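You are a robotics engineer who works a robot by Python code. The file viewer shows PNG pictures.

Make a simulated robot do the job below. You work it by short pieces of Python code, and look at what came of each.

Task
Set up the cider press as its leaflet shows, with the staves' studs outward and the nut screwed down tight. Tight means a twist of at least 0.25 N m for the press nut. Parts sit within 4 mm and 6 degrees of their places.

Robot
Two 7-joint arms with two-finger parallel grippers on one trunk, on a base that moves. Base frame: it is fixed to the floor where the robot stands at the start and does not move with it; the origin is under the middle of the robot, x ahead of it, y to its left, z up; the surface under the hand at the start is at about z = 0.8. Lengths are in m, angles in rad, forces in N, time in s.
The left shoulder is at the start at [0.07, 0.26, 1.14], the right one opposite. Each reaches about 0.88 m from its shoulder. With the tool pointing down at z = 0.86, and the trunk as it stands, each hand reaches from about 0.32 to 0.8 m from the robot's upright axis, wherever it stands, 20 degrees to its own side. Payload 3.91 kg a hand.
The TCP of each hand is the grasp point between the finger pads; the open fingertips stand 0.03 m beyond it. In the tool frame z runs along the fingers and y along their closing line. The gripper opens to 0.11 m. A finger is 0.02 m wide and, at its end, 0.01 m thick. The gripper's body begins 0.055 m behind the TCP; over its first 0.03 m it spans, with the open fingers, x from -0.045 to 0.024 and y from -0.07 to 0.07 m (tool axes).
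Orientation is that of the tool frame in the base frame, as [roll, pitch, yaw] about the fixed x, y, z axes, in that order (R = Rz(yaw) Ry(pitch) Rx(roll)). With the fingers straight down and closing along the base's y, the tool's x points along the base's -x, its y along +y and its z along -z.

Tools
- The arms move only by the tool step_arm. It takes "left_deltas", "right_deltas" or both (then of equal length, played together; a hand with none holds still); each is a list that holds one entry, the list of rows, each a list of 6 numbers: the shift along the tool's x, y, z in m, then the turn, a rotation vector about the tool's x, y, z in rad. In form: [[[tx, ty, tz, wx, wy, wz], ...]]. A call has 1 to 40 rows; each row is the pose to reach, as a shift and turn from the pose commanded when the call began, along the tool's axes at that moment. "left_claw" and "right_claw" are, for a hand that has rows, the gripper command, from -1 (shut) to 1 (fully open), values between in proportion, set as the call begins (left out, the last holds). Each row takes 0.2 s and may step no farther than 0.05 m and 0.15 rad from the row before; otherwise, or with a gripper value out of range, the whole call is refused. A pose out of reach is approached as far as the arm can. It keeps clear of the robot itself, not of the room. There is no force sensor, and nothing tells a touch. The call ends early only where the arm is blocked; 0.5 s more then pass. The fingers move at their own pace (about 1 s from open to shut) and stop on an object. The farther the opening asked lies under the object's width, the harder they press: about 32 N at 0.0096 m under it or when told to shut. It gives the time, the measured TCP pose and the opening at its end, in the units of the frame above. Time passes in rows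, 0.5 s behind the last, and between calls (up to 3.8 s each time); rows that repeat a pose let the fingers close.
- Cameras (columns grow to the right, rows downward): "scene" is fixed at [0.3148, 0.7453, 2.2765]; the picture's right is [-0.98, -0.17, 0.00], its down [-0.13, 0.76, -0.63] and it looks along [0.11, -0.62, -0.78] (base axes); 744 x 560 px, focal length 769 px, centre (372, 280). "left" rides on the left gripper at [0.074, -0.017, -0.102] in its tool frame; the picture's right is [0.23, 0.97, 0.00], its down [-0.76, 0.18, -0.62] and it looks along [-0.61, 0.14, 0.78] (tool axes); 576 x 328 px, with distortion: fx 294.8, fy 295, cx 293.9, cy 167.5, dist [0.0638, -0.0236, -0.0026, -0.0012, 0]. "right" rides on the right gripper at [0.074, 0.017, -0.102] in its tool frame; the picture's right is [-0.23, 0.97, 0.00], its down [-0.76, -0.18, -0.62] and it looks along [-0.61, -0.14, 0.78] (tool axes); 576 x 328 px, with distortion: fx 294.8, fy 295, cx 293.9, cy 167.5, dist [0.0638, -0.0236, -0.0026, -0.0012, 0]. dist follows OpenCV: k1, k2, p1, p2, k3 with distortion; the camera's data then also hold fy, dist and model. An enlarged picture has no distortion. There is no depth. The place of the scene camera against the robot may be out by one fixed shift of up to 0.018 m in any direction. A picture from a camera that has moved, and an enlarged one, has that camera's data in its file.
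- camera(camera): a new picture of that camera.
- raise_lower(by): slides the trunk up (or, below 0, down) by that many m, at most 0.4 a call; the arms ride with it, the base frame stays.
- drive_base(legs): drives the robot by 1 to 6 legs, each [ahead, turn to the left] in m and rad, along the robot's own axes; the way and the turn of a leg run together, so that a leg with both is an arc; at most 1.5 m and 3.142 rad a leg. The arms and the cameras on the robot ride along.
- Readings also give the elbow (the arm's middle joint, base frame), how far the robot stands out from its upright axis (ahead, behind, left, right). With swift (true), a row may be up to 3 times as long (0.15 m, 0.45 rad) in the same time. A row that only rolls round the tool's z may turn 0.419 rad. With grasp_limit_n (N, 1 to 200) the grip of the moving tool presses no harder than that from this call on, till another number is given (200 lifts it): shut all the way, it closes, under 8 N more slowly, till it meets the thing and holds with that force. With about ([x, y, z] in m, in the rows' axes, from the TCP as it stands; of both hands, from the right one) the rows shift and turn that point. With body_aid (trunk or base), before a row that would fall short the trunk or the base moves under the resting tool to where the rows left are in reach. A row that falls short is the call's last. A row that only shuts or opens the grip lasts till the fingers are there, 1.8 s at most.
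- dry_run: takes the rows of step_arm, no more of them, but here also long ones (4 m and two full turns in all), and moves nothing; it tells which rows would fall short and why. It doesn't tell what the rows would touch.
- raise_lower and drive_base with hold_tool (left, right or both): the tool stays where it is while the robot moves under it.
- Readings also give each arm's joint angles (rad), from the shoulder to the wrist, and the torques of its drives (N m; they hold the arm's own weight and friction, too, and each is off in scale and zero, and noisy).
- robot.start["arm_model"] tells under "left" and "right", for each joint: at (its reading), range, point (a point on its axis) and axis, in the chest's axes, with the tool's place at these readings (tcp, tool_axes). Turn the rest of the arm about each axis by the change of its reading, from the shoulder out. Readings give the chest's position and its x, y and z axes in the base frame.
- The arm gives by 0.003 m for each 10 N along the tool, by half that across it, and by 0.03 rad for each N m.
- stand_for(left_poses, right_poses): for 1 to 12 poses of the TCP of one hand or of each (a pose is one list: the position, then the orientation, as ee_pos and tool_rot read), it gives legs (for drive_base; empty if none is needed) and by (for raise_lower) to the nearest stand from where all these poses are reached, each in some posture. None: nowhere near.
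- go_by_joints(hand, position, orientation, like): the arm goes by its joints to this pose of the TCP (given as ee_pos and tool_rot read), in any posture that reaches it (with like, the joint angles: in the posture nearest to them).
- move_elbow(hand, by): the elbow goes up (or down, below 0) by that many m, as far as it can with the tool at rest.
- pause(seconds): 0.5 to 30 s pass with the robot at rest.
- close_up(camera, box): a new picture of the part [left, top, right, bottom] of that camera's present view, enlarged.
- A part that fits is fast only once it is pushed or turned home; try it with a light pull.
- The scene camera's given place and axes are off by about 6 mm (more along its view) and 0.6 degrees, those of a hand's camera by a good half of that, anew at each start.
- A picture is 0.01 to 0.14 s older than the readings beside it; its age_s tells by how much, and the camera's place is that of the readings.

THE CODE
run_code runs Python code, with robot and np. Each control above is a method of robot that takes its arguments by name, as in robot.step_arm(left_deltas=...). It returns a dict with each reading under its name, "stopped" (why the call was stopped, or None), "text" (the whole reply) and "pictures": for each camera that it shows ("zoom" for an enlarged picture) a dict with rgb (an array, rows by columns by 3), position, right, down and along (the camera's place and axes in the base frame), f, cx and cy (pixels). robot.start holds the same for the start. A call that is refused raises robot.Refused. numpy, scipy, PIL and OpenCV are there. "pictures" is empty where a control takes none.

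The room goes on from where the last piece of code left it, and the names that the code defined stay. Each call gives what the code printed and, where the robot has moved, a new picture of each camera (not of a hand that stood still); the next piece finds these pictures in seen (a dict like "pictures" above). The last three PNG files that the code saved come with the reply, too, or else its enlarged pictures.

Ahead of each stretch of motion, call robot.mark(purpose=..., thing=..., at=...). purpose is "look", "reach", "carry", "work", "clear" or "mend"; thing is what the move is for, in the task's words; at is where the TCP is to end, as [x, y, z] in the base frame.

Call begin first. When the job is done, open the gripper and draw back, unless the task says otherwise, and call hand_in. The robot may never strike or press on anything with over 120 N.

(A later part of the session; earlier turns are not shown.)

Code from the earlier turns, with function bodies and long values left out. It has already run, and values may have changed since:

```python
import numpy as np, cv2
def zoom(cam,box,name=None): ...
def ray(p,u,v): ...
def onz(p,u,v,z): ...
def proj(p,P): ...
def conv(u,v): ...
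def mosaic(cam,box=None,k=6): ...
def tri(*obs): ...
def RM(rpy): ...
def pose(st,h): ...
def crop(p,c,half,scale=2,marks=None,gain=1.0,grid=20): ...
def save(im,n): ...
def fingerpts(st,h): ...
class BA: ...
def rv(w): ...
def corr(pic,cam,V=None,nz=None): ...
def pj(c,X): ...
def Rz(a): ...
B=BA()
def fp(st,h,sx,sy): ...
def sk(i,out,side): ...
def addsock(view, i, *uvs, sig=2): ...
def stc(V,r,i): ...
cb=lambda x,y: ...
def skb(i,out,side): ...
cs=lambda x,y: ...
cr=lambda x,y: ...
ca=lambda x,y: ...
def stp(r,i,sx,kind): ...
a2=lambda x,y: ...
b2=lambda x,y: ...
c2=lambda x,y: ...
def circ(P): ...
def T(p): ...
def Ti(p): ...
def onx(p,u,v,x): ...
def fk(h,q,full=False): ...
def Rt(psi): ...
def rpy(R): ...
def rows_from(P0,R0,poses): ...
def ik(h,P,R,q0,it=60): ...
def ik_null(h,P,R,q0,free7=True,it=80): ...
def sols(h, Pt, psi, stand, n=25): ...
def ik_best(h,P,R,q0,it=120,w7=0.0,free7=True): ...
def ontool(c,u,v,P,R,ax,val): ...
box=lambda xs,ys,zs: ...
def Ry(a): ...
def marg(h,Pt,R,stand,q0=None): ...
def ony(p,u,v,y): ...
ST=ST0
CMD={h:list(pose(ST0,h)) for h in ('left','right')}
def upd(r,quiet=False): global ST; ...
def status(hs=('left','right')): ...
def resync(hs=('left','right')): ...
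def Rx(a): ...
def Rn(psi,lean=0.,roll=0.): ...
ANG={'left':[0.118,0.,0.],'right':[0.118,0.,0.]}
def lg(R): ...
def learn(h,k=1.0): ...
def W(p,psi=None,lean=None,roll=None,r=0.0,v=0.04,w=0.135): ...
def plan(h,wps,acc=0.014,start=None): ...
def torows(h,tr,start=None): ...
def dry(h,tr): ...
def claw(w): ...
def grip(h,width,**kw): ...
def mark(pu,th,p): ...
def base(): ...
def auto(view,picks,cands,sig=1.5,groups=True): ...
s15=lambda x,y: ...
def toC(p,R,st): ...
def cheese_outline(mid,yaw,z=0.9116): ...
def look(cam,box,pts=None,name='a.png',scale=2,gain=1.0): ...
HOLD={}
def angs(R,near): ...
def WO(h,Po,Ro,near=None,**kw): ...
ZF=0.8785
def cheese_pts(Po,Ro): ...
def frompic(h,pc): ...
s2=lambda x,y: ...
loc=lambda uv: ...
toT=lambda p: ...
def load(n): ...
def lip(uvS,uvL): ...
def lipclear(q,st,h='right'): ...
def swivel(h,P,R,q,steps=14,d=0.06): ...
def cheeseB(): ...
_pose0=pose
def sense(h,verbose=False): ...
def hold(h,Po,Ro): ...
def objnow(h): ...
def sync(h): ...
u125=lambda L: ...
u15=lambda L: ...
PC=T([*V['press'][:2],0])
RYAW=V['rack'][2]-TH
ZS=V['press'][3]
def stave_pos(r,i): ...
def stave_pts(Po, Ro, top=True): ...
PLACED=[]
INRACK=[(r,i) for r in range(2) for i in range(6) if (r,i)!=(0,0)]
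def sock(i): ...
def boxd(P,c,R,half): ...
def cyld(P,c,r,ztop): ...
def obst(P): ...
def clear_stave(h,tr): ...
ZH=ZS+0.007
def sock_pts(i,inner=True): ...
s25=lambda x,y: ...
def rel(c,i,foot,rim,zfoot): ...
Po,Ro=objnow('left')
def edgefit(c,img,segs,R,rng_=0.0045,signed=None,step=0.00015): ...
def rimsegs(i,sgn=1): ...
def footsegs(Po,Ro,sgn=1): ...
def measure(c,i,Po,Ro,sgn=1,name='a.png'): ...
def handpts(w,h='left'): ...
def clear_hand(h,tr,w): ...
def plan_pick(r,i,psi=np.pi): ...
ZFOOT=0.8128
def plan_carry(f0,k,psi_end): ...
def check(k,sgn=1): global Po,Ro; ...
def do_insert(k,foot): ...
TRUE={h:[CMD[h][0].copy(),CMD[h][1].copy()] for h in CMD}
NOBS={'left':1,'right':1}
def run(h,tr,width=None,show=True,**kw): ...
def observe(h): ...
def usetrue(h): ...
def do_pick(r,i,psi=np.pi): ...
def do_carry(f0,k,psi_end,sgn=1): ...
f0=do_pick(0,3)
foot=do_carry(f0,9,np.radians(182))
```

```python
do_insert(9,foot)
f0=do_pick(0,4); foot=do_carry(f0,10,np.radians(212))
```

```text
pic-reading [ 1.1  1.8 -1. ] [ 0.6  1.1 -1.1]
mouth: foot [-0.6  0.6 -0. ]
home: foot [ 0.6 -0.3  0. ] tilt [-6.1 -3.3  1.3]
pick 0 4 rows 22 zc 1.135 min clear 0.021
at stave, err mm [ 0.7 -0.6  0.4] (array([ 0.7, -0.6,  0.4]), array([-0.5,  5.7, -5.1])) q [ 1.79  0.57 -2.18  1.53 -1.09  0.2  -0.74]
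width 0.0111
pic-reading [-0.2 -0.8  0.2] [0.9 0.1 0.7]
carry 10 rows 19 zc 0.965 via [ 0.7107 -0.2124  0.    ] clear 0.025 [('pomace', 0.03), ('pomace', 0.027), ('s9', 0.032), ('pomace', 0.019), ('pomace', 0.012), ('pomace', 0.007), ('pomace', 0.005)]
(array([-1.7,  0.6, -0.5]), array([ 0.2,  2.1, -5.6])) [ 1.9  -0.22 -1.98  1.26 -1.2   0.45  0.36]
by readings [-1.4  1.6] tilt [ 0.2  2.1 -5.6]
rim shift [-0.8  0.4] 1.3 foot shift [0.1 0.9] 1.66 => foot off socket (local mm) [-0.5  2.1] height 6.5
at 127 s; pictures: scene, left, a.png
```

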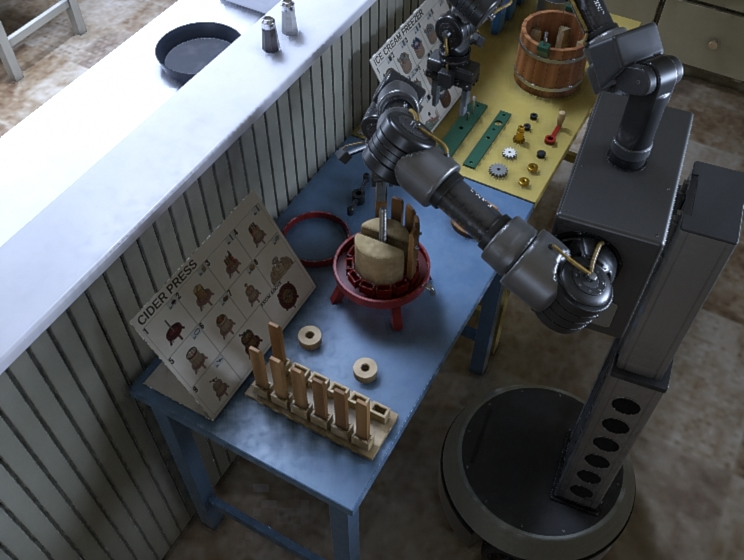

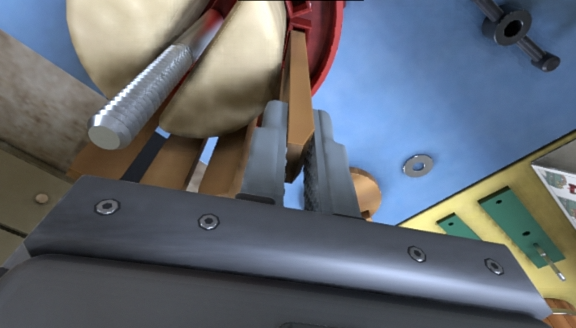

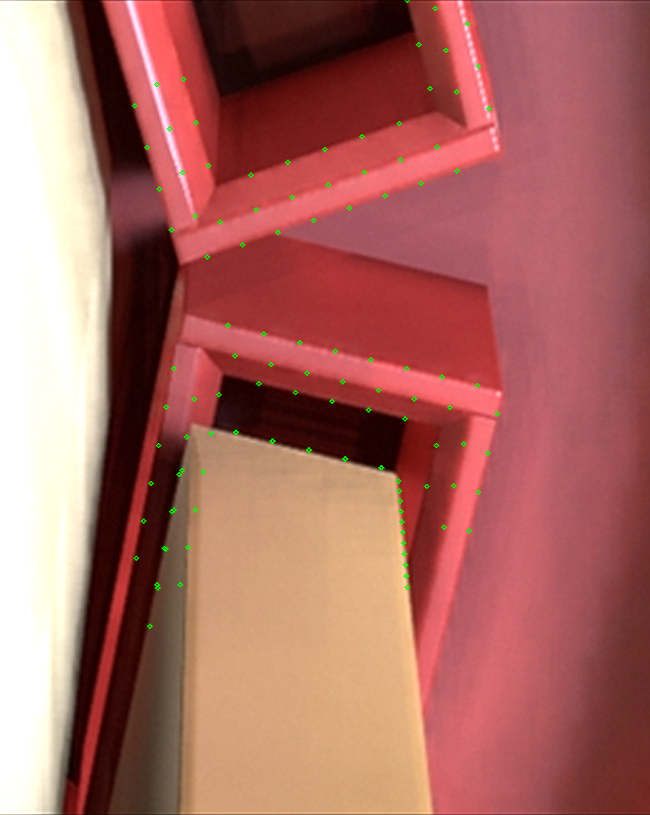

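```python
do_insert(10,foot)
f0=do_pick(0,5); foot=do_carry(f0,11,np.radians(242))
```

```text
pic-reading [-0.1 -0.3 -0.6] [-0.3 -0.8 -2.3]
mouth: foot [ 0.3 -1.1  1.7]
home: foot [ 1.6 -0.1  1.4] tilt [ 3.4 -5.5  3.8]
pick 0 5 rows 20 zc 1.12 min clear 0.021
at stave, err mm [-0.8 -0.3  1.1] (array([-0.8, -0.3,  1.1]), array([ 2.3,  3.4, -0.2])) q [ 1.75  0.46 -2.2   1.27 -1.09  0.31 -0.85]
width 0.011
pic-reading [-0.4 -0.1 -0.6] [-0.3 -1.7  1.1]
carry 11 rows 18 zc 0.965 via None clear 0.02 [('pomace', 0.02), ('pomace', 0.024), ('s10', 0.03), ('pomace', 0.018), ('pomace', 0.012), ('pomace', 0.007), ('pomace', 0.005)]
(array([0.4, 0.7, 0.7]), array([-0.3, -0.6,  3.5])) [ 1.9  -0.19 -2.03  1.2  -1.18  0.48  0.81]
by readings [ 0.8 -0.2] tilt [-0.3 -0.6  3.5]
rim shift [-0.2  1. ] 1.28 foot shift [-0.2  0.7] 1.46 => foot off socket (local mm) [ 0.8 -0.5] height 7.7
at 140 s; pictures: scene, left, a.png
```

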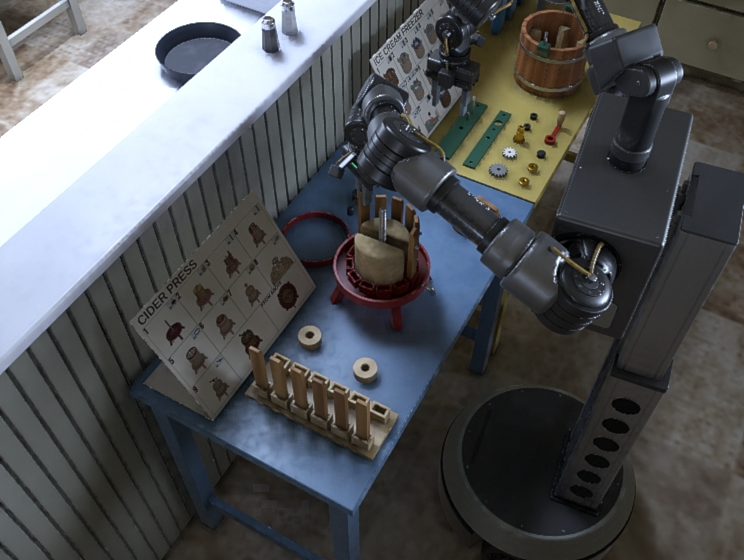

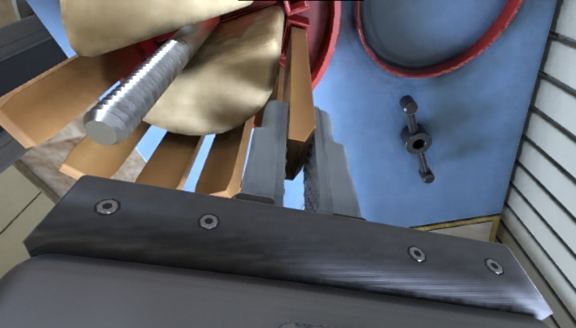

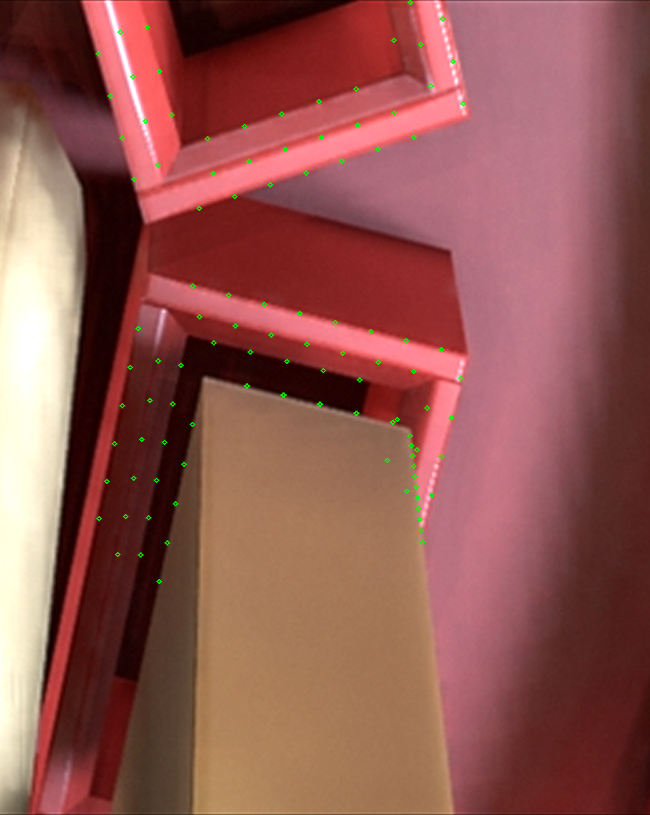

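```python
do_insert(11,foot)
f0=do_pick(1,5); foot=do_carry(f0,0,np.radians(272))
```

```text
pic-reading [ 0.5  0.2 -0.1] [-0.1  0.4 -2.5]
mouth: foot [ 0.3 -0.  -1. ]
home: foot [ 0.1 -1.  -0.8] tilt [ 2.2 -3.6 -5.8]
pick 1 5 rows 20 zc 1.105 min clear 0.024
at stave, err mm [-0.4 -0.4  0.8] (array([-0.4, -0.4,  0.8]), array([ 3.5, -0.2, -3.8])) q [ 1.73  0.54 -2.19  1.15 -1.12  0.34 -1.05]
width 0.0112
pic-reading [ 0.6 -0.   1. ] [-1.2 -0.9 -0.8]
carry 0 rows 20 zc 0.965 via None clear 0.025 [('pomace', 0.048), ('pomace', 0.037), ('s11', 0.03), ('pomace', 0.018), ('pomace', 0.012), ('pomace', 0.007), ('pomace', 0.005)]
(array([-0.1,  0.1,  0. ]), array([-7. , -5.2, -3.1])) [ 1.88 -0.1  -2.01  1.24 -1.22  0.44  1.26]
by readings [-1.  -0.7] tilt [-7.  -5.2 -3.1]
rim shift [-0.6 -0.2] 1.16 foot shift [ 0.4 -0.2] 1.25 => foot off socket (local mm) [ 0.  -0.7] height 7.0
at 153 s; pictures: scene, left, a.png
```

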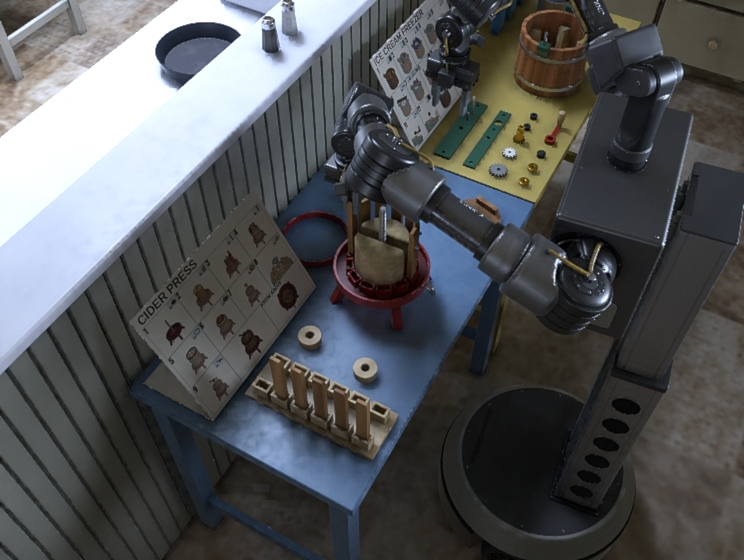

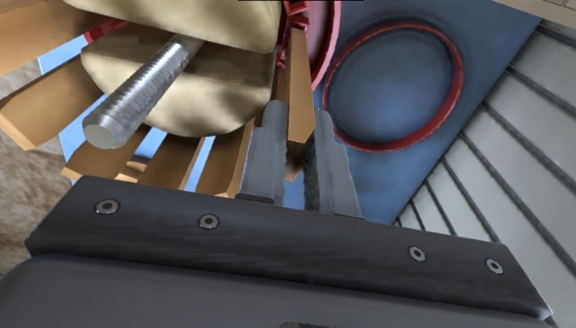

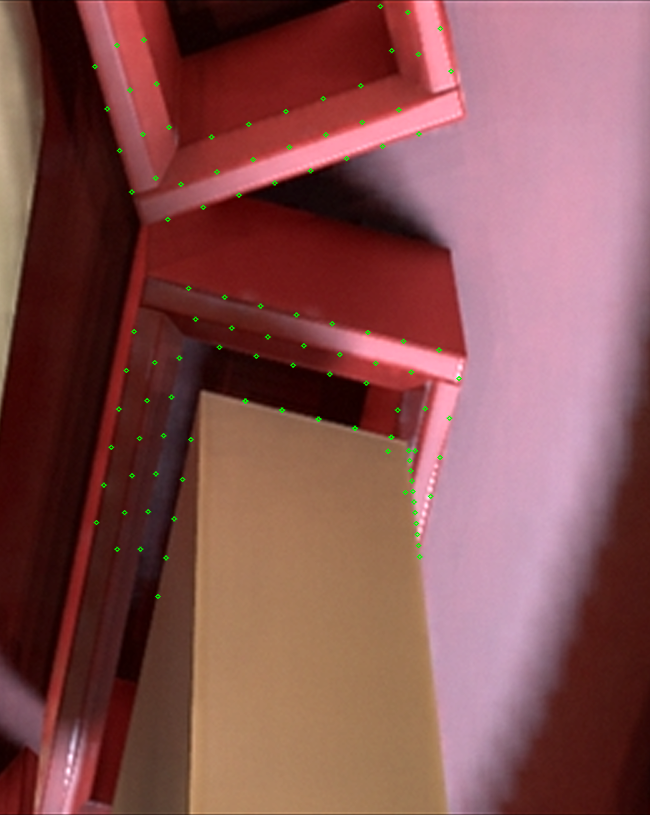

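```python
def do_insert(k,foot):
    c,Rk,e=sock(k); hold('left',foot,Ro); sync('left'); Rh=rv(0.6*lg(Ro@Rk.T))@Rk
    wps=[WO('left',c+[0,0,ZS+0.004],Rh,v=0.004,r=0.001),WO('left',c+[0,0,ZS-0.006],Rh,v=0.005)]
    mark('work','stave',WO('left',c+[0,0,ZF],Rk)['p']); run('left',plan('left',wps,acc=0.004),show=False)
    P1,R1_=objnow('left'); print('mouth: foot',((P1-c-[0,0,ZS-0.006])*1e3).round(1))
    assert P1[2]<ZS-0.003,'did not enter'
    run('left',plan('left',[WO('left',c+[0,0,ZF-0.0015],Rk,v=0.009)],acc=0.006),show=False)
    P1,R1_=objnow('left'); print('home: foot',((P1-c-[0,0,ZF])*1e3).round(1),'tilt',(lg(R1_@Rk.T)*1e3).round(1))
    assert abs(P1[2]-ZF)<0.0022,'not home'
    mark('clear','stave',T(CMD['left'][0])); grip('left',0.04,show=False); PLACED.append(k)
do_insert(0,foot)
f0=do_pick(1,4); foot=do_carry(f0,1,np.radians(302))
```

```text
pic-reading [1.5 0.  0.2] [ 0.6 -0.8 -0.2]
mouth: foot [ 0.4  0.4 -0.7]
home: foot [-0.3  0.3  0.5] tilt [ 3.9 -5.  -0.9]
pick 1 4 rows 21 zc 1.105 min clear 0.025
at stave, err mm [1.4 0.5 0.3] (array([1.4, 0.5, 0.3]), array([ 2.7,  3.3, -1.9])) q [ 1.78  0.68 -2.17  1.42 -1.13  0.22 -0.94]
width 0.0109
pic-reading [ 0.9  0.2 -1.9] [-0.6 -0.1 -2.1]
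carry 1 rows 23 zc 0.965 via None clear 0.025 [('pomace', 0.056), ('pomace', 0.044), ('s0', 0.031), ('pomace', 0.019), ('pomace', 0.012), ('pomace', 0.007), ('pomace', 0.005)]
(array([0.5, 0.5, 0.8]), array([-4.3, -3.3, -0.1])) [ 1.91  0.02 -2.02  1.39 -1.19  0.41  1.82]
by readings [-0.7 -0.7] tilt [-4.3 -3.3 -0.1]
rim shift [-0.5  0.7] 1.36 foot shift [3.  2.2] 1.01 => foot off socket (local mm) [2.7 0.8] height 7.8
at 166 s; pictures: scene, left, a.png
```

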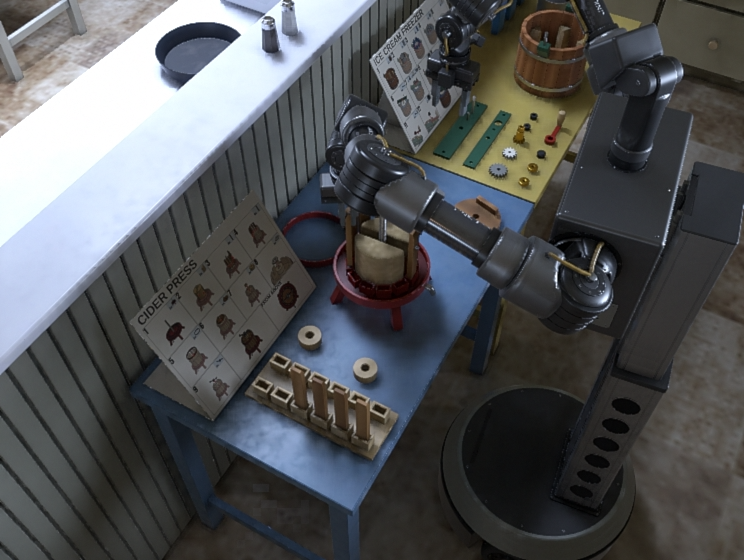

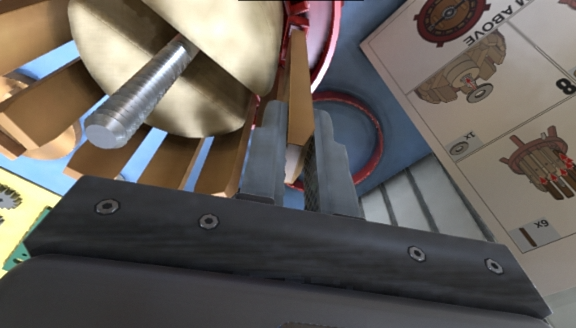

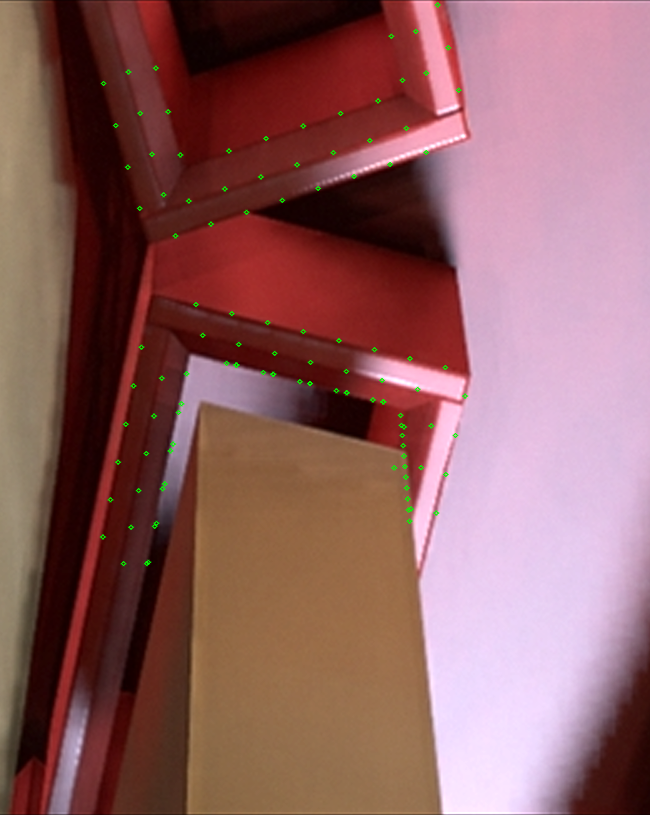

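```python
def measure(c,i,Po,Ro,sgn=1,name='a.png'):
    rgb=c['rgb'].astype(float); R=sock(i)[1]
    d1,q1,u1=edgefit(c,np.log(rgb[...,:1]+12)*60,rimsegs(i,sgn),R)
    yel=np.clip((rgb[...,1]-rgb[...,2])/(rgb.sum(2)+20),0.02,0.08)
    d2,q2,u2=edgefit(c,yel[...,None]*2000,footsegs(Po,Ro,sgn),R)
    foot=Po+R@(d2-d1); off=R.T@(foot-sock(i)[0])
    print('rim shift',(d1[:2]*1e3).round(1),q1,'foot shift',(d2[:2]*1e3).round(1),q2,'=> foot off socket (local mm)',(off[:2]*1e3).round(1),'height',round((foot[2]-ZS)*1e3,1))
    save(crop(c,(300,163),(130,163),2.5,np.r_[u1[::4],u2[::4]],gain=1.4,grid=0),name); return foot
foot=check(1)
```

```text
by readings [-0.7 -0.7] tilt [-4.3 -3.3 -0.1]
rim shift [-0.5  0.7] 1.36 foot shift [0.6 1.3] 1.47 => foot off socket (local mm) [ 0.3 -0.1] height 7.8
at 166 s; pictures: a.png
```

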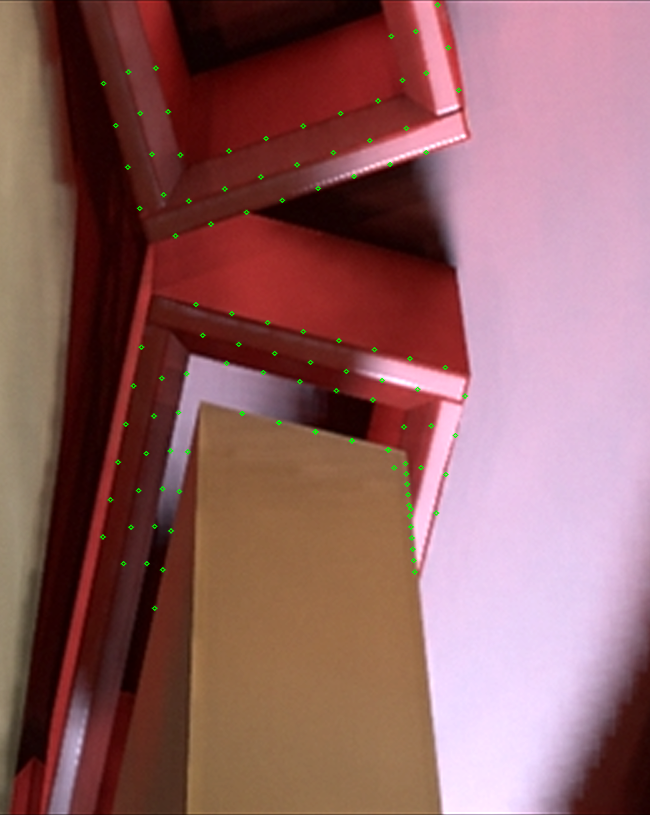

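```python
do_insert(1,foot)
f0=do_pick(1,3); foot=do_carry(f0,2,np.radians(332))
```

```text
pic-reading [ 0.5 -0.1 -1.1] [-0.8 -0.  -0.4]
mouth: foot [ 0.8  0.3 -1.1]
home: foot [ 0.2  0.7 -0.2] tilt [ 6.  -3.6  0.4]
pick 1 3 rows 25 zc 1.105 min clear 0.026
at stave, err mm [-1.5 -0.9  1.2] (array([-1.5, -0.9,  1.2]), array([-3.3,  0.1,  4. ])) q [ 1.82  0.8  -2.19  1.67 -1.12  0.13 -0.83]
width 0.0112
pic-reading [-0.1  0.1 -1.4] [-0.4  0.  -1.9]
carry 2 rows 26 zc 0.965 via None clear 0.033 [('tray', 0.059), ('pomace', 0.048), ('s1', 0.033), ('pomace', 0.019), ('pomace', 0.012), ('pomace', 0.007), ('pomace', 0.005)]
(array([-0.4,  0.8,  0.1]), array([-0. , -1.5, -3.8])) [ 1.92  0.11 -1.98  1.56 -1.21  0.34  2.4 ]
by readings [ 0.5 -0.6] tilt [-0.  -1.5 -3.8]
rim shift [-0.5  0.3] 1.22 foot shift [-1.7  1. ] 1.66 => foot off socket (local mm) [-0.7  0.1] height 7.1
at 182 s; pictures: scene, left, a.png
```

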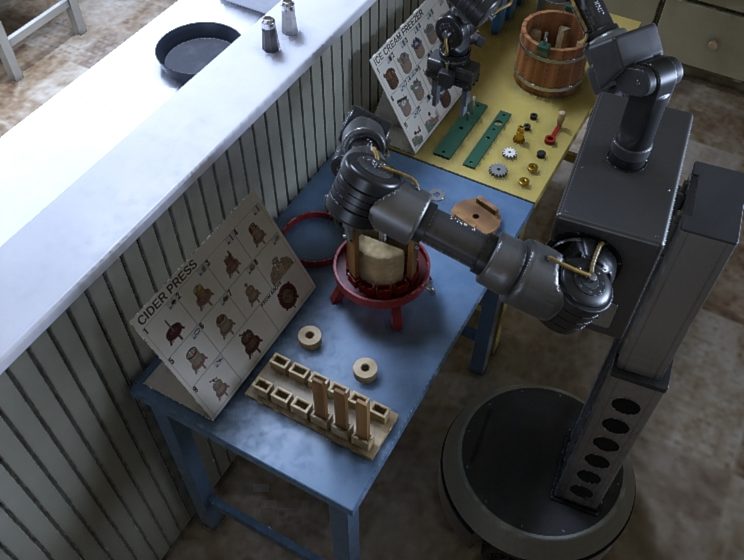

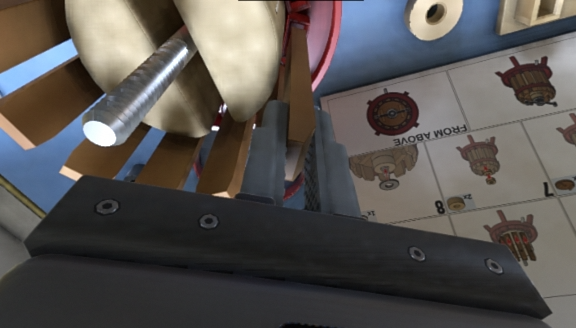

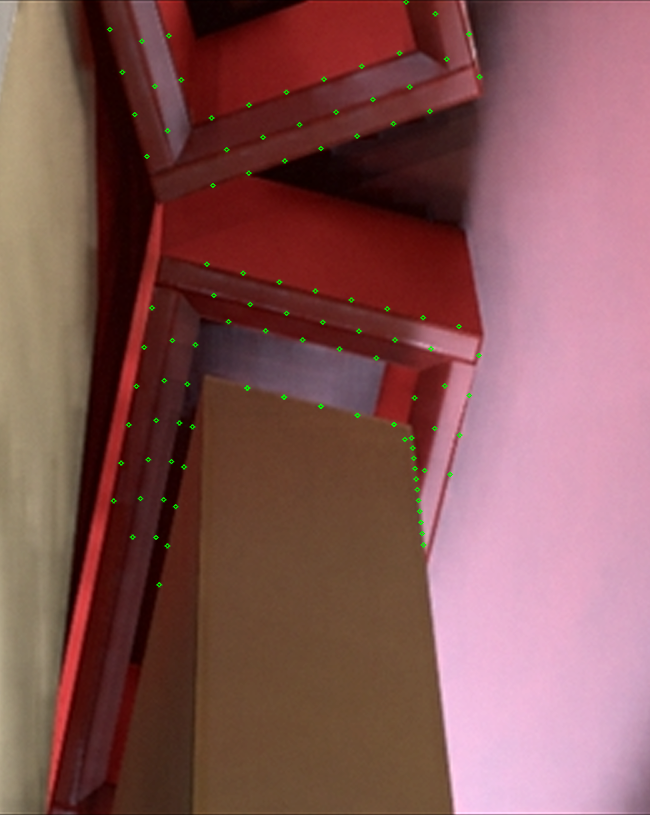

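```python
def plan_carry(f0,k,psi_end):
    c,Rk,e=sock(k); t=Rk[:,0]*(1 if (k+1)%12 not in PLACED else -1 if (k-1)%12 not in PLACED else 0); best=None; a0=ANG['left'][0]
    def wo(P,fr,**kw):
        w=WO('left',P,Rk,near=psi_end,**kw); dpsi=(w['a'][0]-a0)*(1-fr)
        return WO('left',P,Rz(-dpsi)@Rk,near=w['a'][0]-dpsi,**kw)
    lift=WO('left',f0+[0,0,0.052],Rz(RYAW),r=0.011,v=0.016)
    end=[wo(c+e*0.014+t*0.004+[0,0,0.935],1,r=0.012,v=0.018),wo(c+[0,0,ZH],1,v=0.01)]
    A=c+e*0.05+t*0.008; zc=0.955
    out=np.array([f0[0]+(A[0]-f0[0])*0.15,f0[1]-0.12,0.945]); pts_=[out,A+[0,0,zc]]
    L=np.cumsum([np.linalg.norm(b-a) for a,b in zip([f0+[0,0,0.052]]+pts_[:-1],pts_)])
    wps=[lift]+[wo(P,l/L[-1],r=0.05 if j<len(pts_)-1 else 0.02,v=0.045,w=0.145) for j,(P,l) in enumerate(zip(pts_,L))]+end
    tr=plan('left',wps,acc=0.011); cs_=clear_stave('left',tr); ch=clear_hand('left',tr,0.012)
    print('carry',k,'rows',len(tr),[x[1] for x in cs_],min(x[1] for x in ch)); assert min(x[1] for x in cs_[4:-4])>0.012
    return tr,wps[-1]['p']
do_insert(2,foot)
f0=do_pick(1,0,2*np.pi); foot=do_carry(f0,5,np.radians(242),-1)
```

```text
pic-reading [ 1.9 -0.2 -1.5] [-0.6 -0.4 -0.3]
mouth: foot [-0.7 -0.5 -0. ]
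home: foot [ 0.1 -0.   0.1] tilt [ 2.5 -2.8  6. ]
pick 1 0 rows 19 zc 1.105 min clear 0.023
at stave, err mm [-0.2  0.4 -0.5] (array([-0.2,  0.4, -0.5]), array([ 5.2, -1.3, -3. ])) q [ 1.91  1.1  -2.25  2.21 -1.18 -0.1   2.49]
width 0.0112
pic-reading [ 2.2 -0.2  1. ] [-1.2 -1.  -1.3]
carry 5 rows 23 [-0.021, -0.009, 0.007, 0.023, 0.024, 0.039, 0.058, 0.074, 0.09, 0.102, 0.115, 0.128, 0.108, 0.089, 0.072, 0.059, 0.052, 0.048, 0.033, 0.021, 0.013, 0.008, 0.005] 0.014
(array([ 0. , -0. , -0.3]), array([-3.2,  0.1,  1.2])) [ 1.97  0.12 -1.93  1.99 -1.13  0.24  1.25]
by readings [0.5 0.3] tilt [-3.2  0.1  1.2]
rim shift [3.  0.1] 1.08 foot shift [0.4 0.1] 1.15 => foot off socket (local mm) [-2.1  0.3] height 6.7
at 195 s; pictures: scene, left, a.png
```

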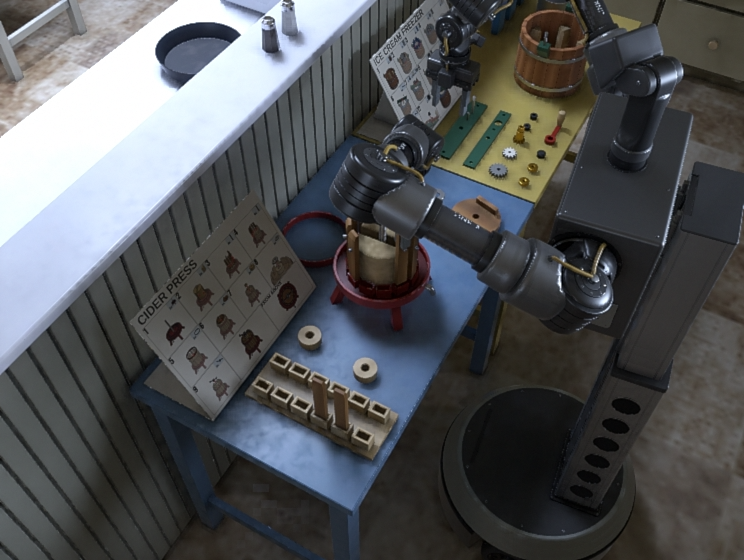

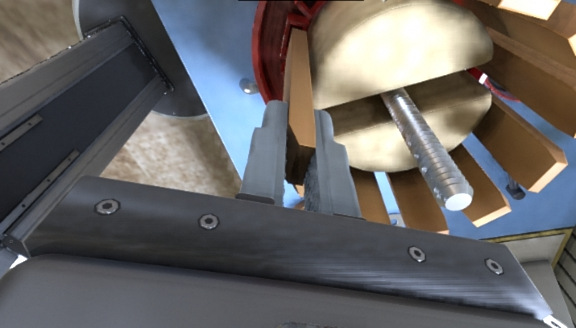

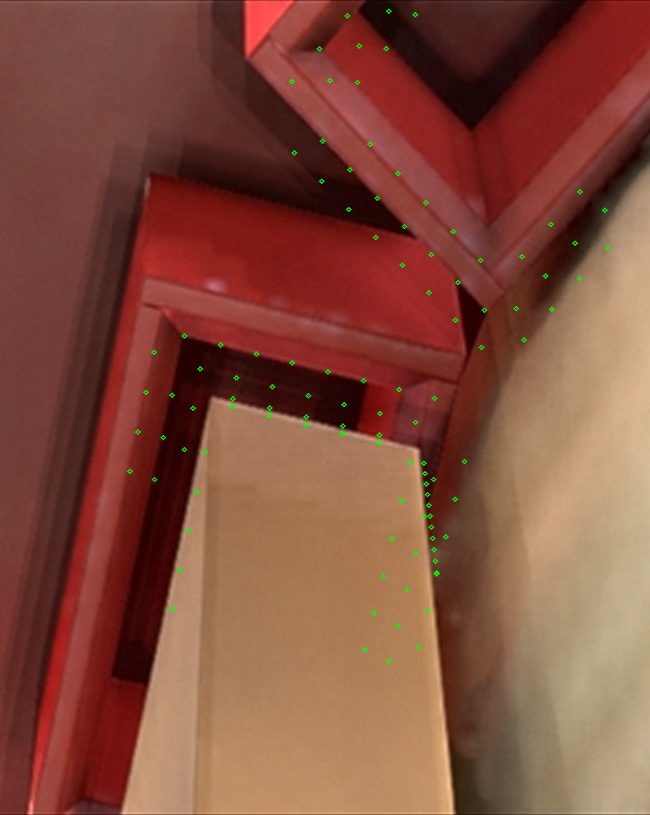

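```python
def manual(k,footpx,rimpx,sgn):
    c=corr(zoom('left',[250,0,346,54.6]),'left'); cc,R,_=sock(k); u=lambda x,y:(170+(x-.75)/2.5,(y-.75)/2.5)
    F=np.array([R.T@(T(onz(c,*u(*p),Po[2]))-cc) for p in footpx]); S_=np.array([R.T@(T(onz(c,*u(*p),ZS))-cc) for p in rimpx])
    d=(F.mean(0)-[0.013*sgn,0,0])-(S_.mean(0)-[0.0165*sgn,0,0]); d[2]=0
    print((F[:,:2]*1e3).round(1).tolist(),(S_[:,:2]*1e3).round(1).tolist(),'off',(d*1e3).round(1)); return cc+R@d+[0,0,Po[2]]
foot=manual(5,[(211,396),(419,449)],[(143,277),(466,355)],-1)
z2,c2_=look('scene',[375,255,425,300],np.r_[stave_pts(foot,Ro),sock_pts(5)],'b.png',scale=1.3,gain=1.8)
```

```text
[[-12.3, -5.9], [-12.3, 6.2]] [[-16.0, -10.7], [-16.1, 8.2]] off [0.3 1.4 0. ]
at 195 s; pictures: b.png
```

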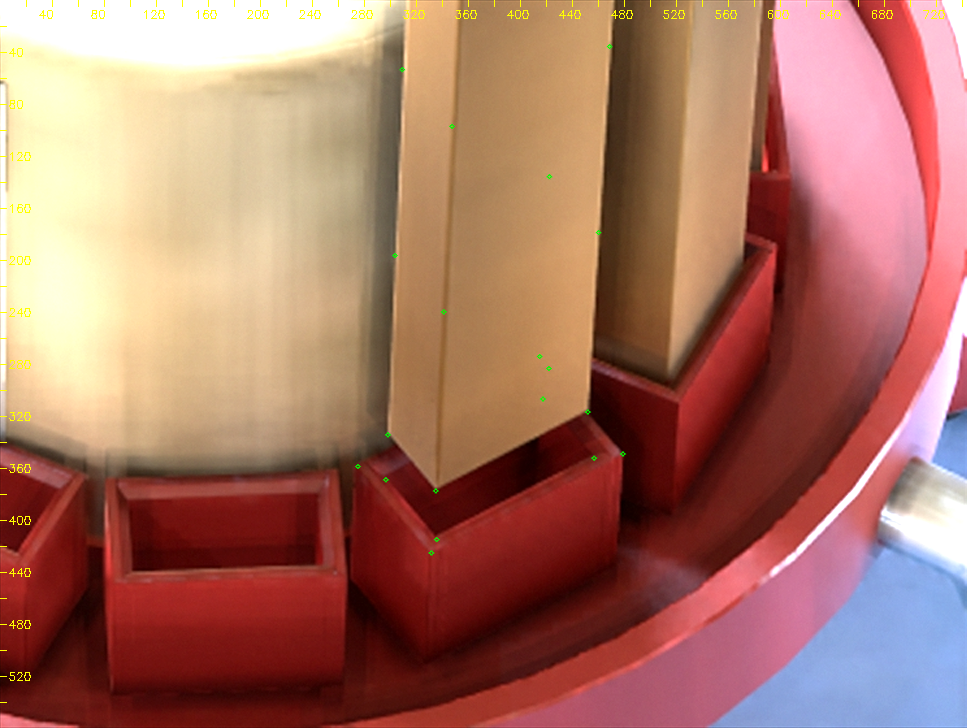

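```python
def measure(c,i,Po,Ro,sgn=1,name='a.png'):
    rgb=c['rgb'].astype(float); R=sock(i)[1]; d0=np.array([0,0.0009*sgn,0])
    d1,q1,u1=edgefit(c,np.log(rgb[...,:1]+12)*60,[(a+R@d0,b+R@d0) for a,b in rimsegs(i,sgn)],R,rng_=0.0021); d1=d1+d0
    yel=np.clip((rgb[...,1]-rgb[...,2])/(rgb.sum(2)+20),0.02,0.08)
    d2,q2,u2=edgefit(c,yel[...,None]*2000,footsegs(Po,Ro,sgn),R)
    foot=Po+R@(d2-d1); off=R.T@(foot-sock(i)[0])
    print('rim shift',(d1[:2]*1e3).round(1),q1,'foot shift',(d2[:2]*1e3).round(1),q2,'=> foot off socket (local mm)',(off[:2]*1e3).round(1),'height',round((foot[2]-ZS)*1e3,1))
    save(crop(c,(300,163),(130,163),2.5,np.r_[u1[::4],u2[::4]],gain=1.4,grid=0),name); return foot
do_insert(5,foot)
f0=do_pick(1,1,2*np.pi); foot=do_carry(f0,4,np.radians(212),-1)
z2,c2_=look('scene',[365,255,415,300],np.r_[stave_pts(foot,Ro),sock_pts(4)],'b.png',scale=1.2,gain=1.8)
```

```text
pic-reading [-0.6 -0.1 -0.6] [-3.3 -0.2 -0.6]
mouth: foot [ 0.3 -0.1  1. ]
home: foot [-0.6 -0.6  0.6] tilt [ 1.9 -1.9  2.8]
pick 1 1 rows 24 zc 1.105 min clear 0.022
at stave, err mm [-0.  -0.6  0.1] (array([-0. , -0.6,  0.1]), array([ 1. , -3.7,  2.1])) q [ 1.88  1.   -2.21  2.05 -1.16 -0.03  2.44]
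width 0.0112
pic-reading [ 0.7  1.2 -1.1] [-1.4  0.5  1.2]
carry 4 rows 27 [-0.02, -0.01, 0.006, 0.023, 0.022, 0.028, 0.04, 0.053, 0.062, 0.072, 0.082, 0.095, 0.104, 0.113, 0.117, 0.103, 0.089, 0.076, 0.066, 0.057, 0.051, 0.047, 0.032, 0.02, 0.012, 0.008, 0.005] 0.014
(array([-0.7, -0.5,  0.5]), array([0.5, 4.4, 5.5])) [ 1.96  0.18 -1.95  1.91 -1.15  0.27  0.6 ]
by readings [ 1.4 -0.3] tilt [0.5 4.4 5.5]
rim shift [ 0.6 -0.8] 1.29 foot shift [0.1 0.1] 1.07 => foot off socket (local mm) [1.  0.6] height 7.5
at 210 s; pictures: scene, left, a.png, b.png
```

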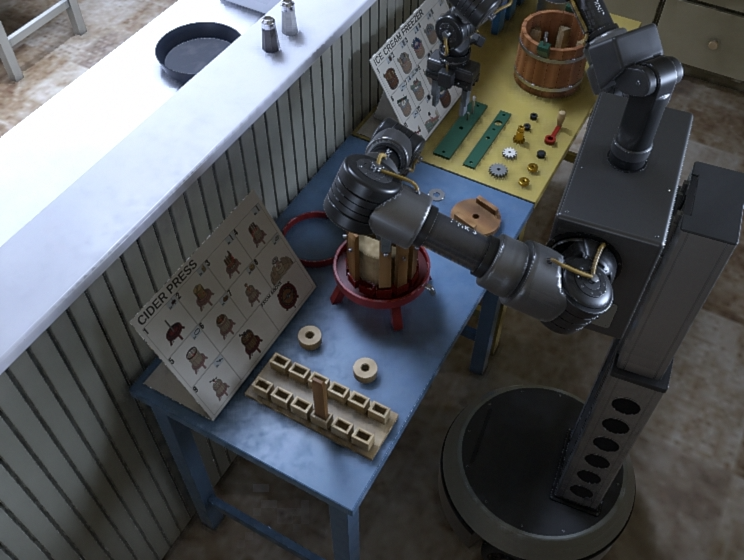

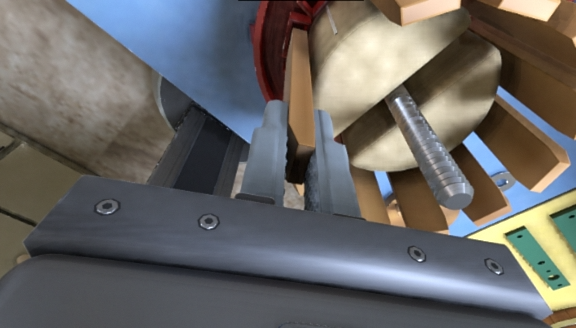

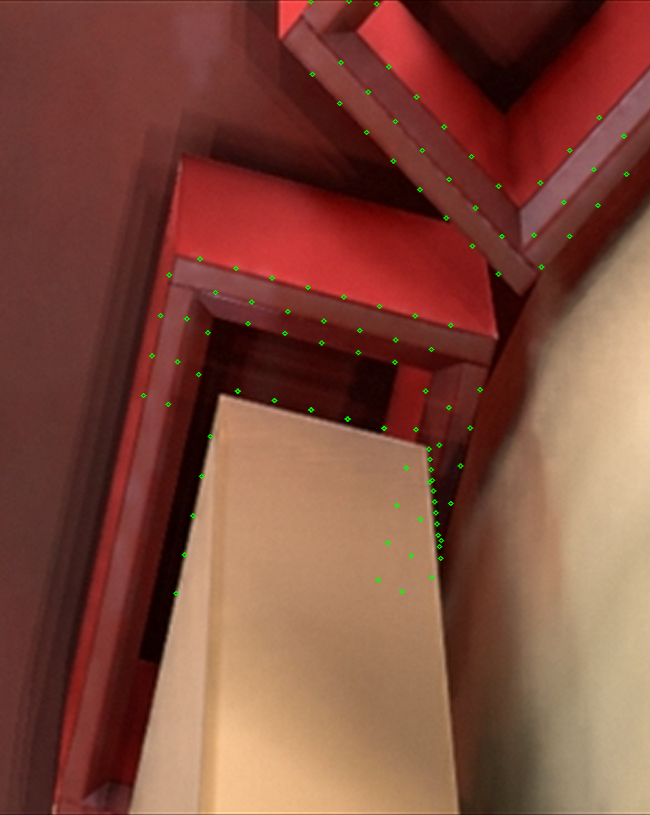

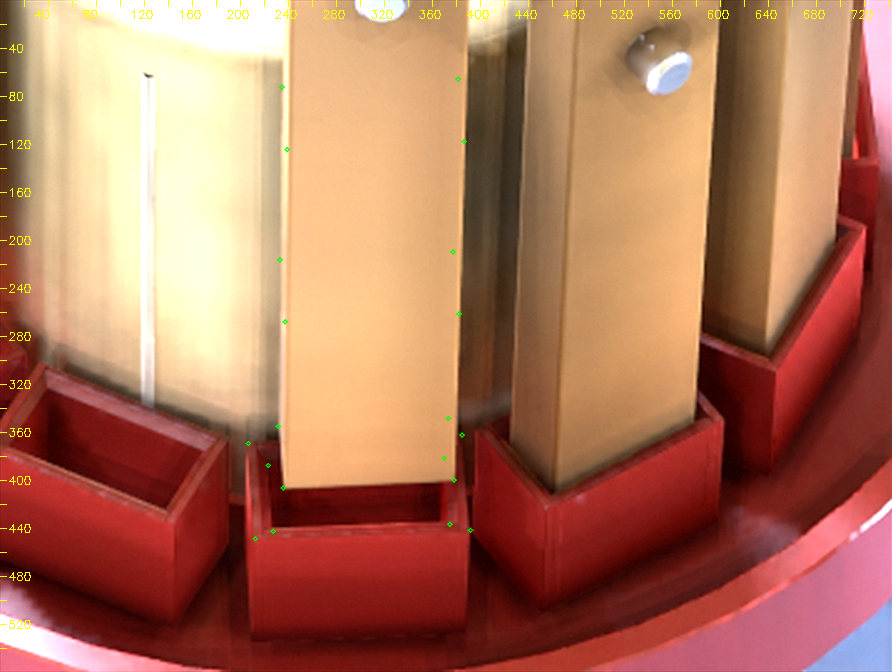

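```python
do_insert(4,foot+sock(4)[1]@[0.0002,0,0])
f0=do_pick(1,2,2*np.pi)
usetrue('left'); tr,pe=plan_carry(f0,3,np.radians(182)); d=dry('left',tr); assert 'every row' in d, d
mark('carry','stave',pe); run('left',tr,show=False); print(observe('left'))
Po,Ro=objnow('left'); print((Po-sock(3)[0])*1e3,lg(Ro@sock(3)[1].T)*1e3)
z2,c2_=look('scene',[350,255,390,295],np.r_[stave_pts(Po,Ro),sock_pts(3)],'b.png',scale=1.6,gain=1.8)
z,c=look('left',[250,0,346,54.6],np.r_[stave_pts(Po,Ro),sock_pts(3)],scale=1.5,gain=1.3)
```

```text
pic-reading [ 0.1 -0.3 -1. ] [-2.5  1.4 -0.6]
mouth: foot [-0.1  1.5  0. ]
home: foot [-0.   1.   0.6] tilt [ 2.4 -3.6  0.3]
pick 1 2 rows 28 zc 1.105 min clear 0.025
at stave, err mm [0.5 0.5 0.1] (array([0.5, 0.5, 0.1]), array([-2.8,  2.2,  0.2])) q [ 1.83  0.91 -2.17  1.86 -1.15  0.05  2.37]
width 0.011
pic-reading [ 2.   0.1 -1.4] [-1.9 -0.5 -1.3]
carry 3 rows 30 [-0.02, -0.009, 0.007, 0.025, 0.033, 0.04, 0.048, 0.055, 0.063, 0.07, 0.078, 0.085, 0.092, 0.099, 0.106, 0.112, 0.11, 0.098, 0.088, 0.078, 0.069, 0.061, 0.055, 0.051, 0.046, 0.029, 0.019, 0.013, 0.008, 0.005] 0.013
(array([1.5, 0.3, 0.6]), array([-4.2, -1.4,  1.5]))
[  1.6894  -0.3404 911.3697] [-4.1845 -1.4406  1.5367]
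at 226 s; pictures: scene, left, b.png, a.png
```

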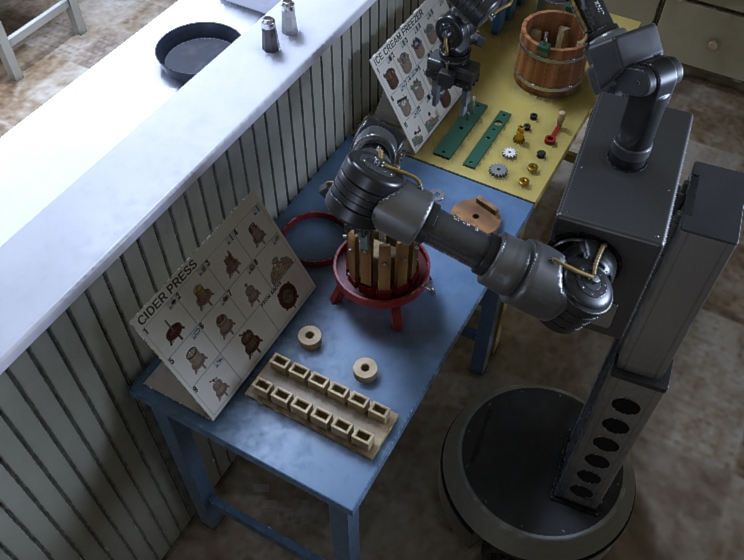

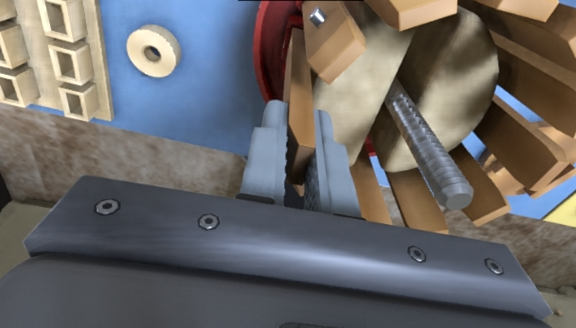

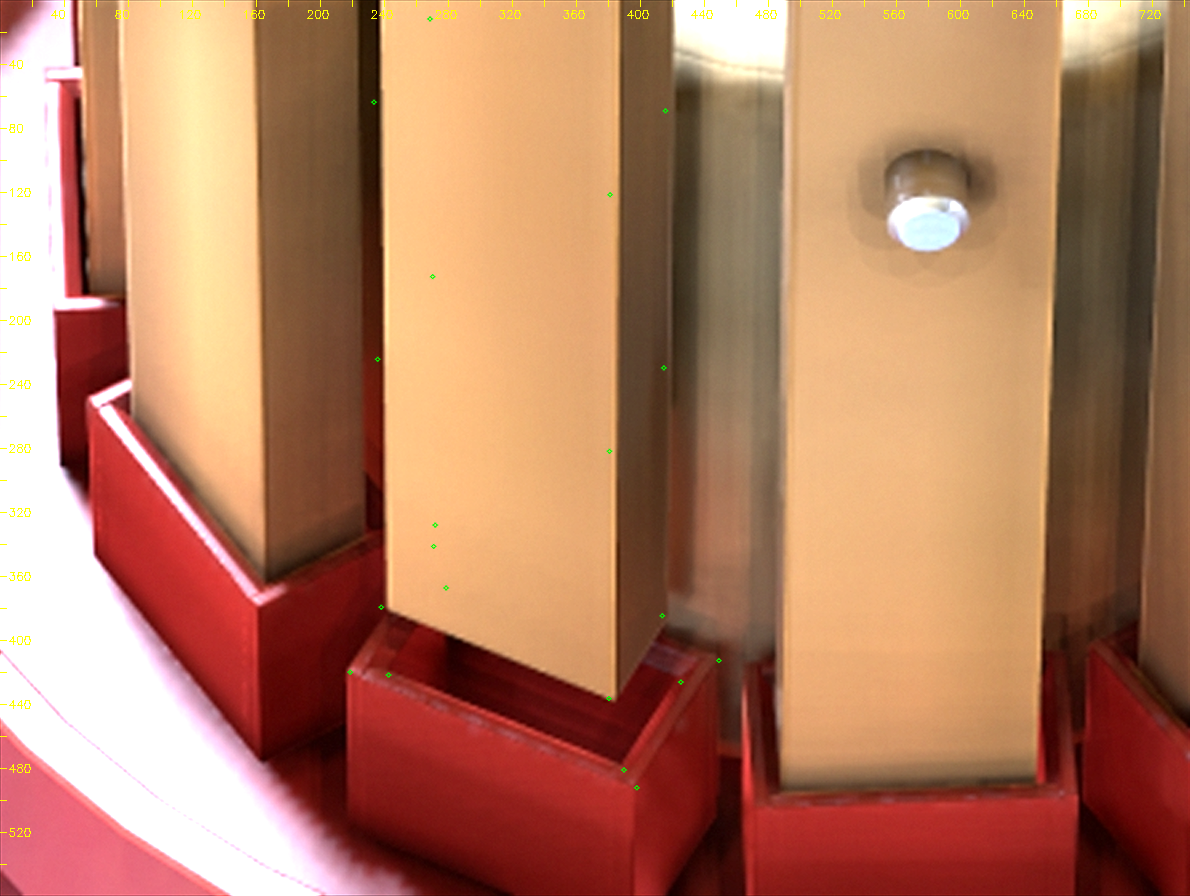

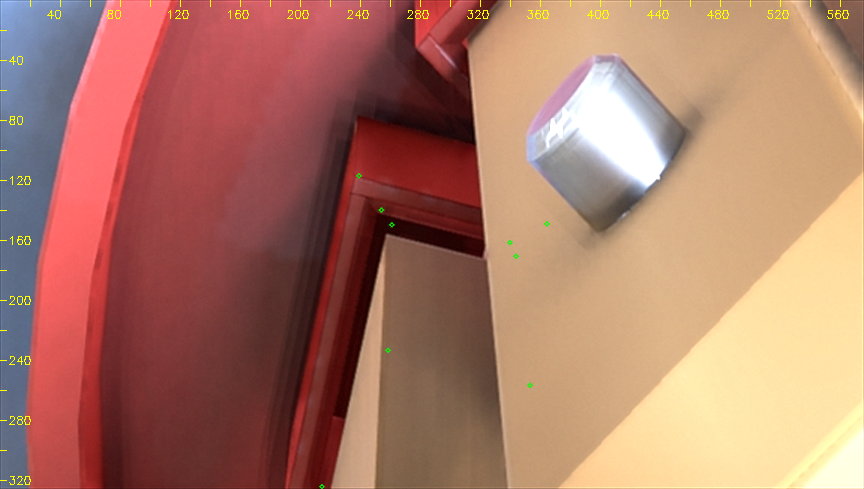

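```python
foot=sock(3)[0]+[0.00065,-0.0002,Po[2]]
do_insert(3,foot)
V=B.V(); b1=T(V['block1']); b2_=T(V['block2']); print(b1,b2_)
usetrue('left'); p0=T(CMD['left'][0]); wl=np.array([b1[0],b1[1],0.90])
wps=[W(p0+[0,0,0.062],v=0.02,r=0.02),W([0.54,-0.02,1.09],np.radians(215),0,0,r=0.05),W(wl+[0,0,0.07],np.radians(265),0,0,r=0.03),W(wl,np.radians(272),v=0.025)]
tr=plan('left',wps,acc=0.011); print(len(tr),dry('left',tr),[c[1] for c in clear_hand('left',tr,0.04)])
mark('reach','block',wl); run('left',tr); print(observe('left'))
z2,c2_=look('scene',[325,180,449,320],np.concatenate([stave_pts(sock(i)[0]+[0,0,ZF],sock(i)[1])[-4:] for i in range(12)]),'b.png',scale=2,gain=1.5)
```

```text
pic-reading [-0.7  0.3 -0.5] [ 1.4  1.9 -0.3]
mouth: foot [-1.6  1.  -0.2]
home: foot [-0.8  0.2  0.5] tilt [ 4.1 -3.8  0.8]
[0.5028 0.0153 0.8233] [0.6575 0.0007 0.8233]
18 every row is in reach [0.013, 0.014, 0.014, 0.018, 0.017, 0.033, 0.055, 0.073, 0.083, 0.089, 0.088, 0.091, 0.1, 0.105, 0.095, 0.078, 0.069, 0.066]
18 rows
left T [0.5026 0.0135 0.8985] err mm [-0.7 -1.6 -1.5] mrad [ 6.2 -3.6 -1.7] w 0.04 q [ 1.64  0.55 -2.18  1.99 -1.02 -0.17  1.29] tau [17.06, -1.83, 8.48, 1.03, 0.14, 0.0, 0.04]
t 232.9 base [-0.0045, -0.2928, -0.22] chest [-0.0066, -0.2947, 1.2836]
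(array([ 0.1, -0.7, -1.1]), array([ 5.3, -1. , -2.3]))
at 233 s; pictures: scene, left, b.png
```

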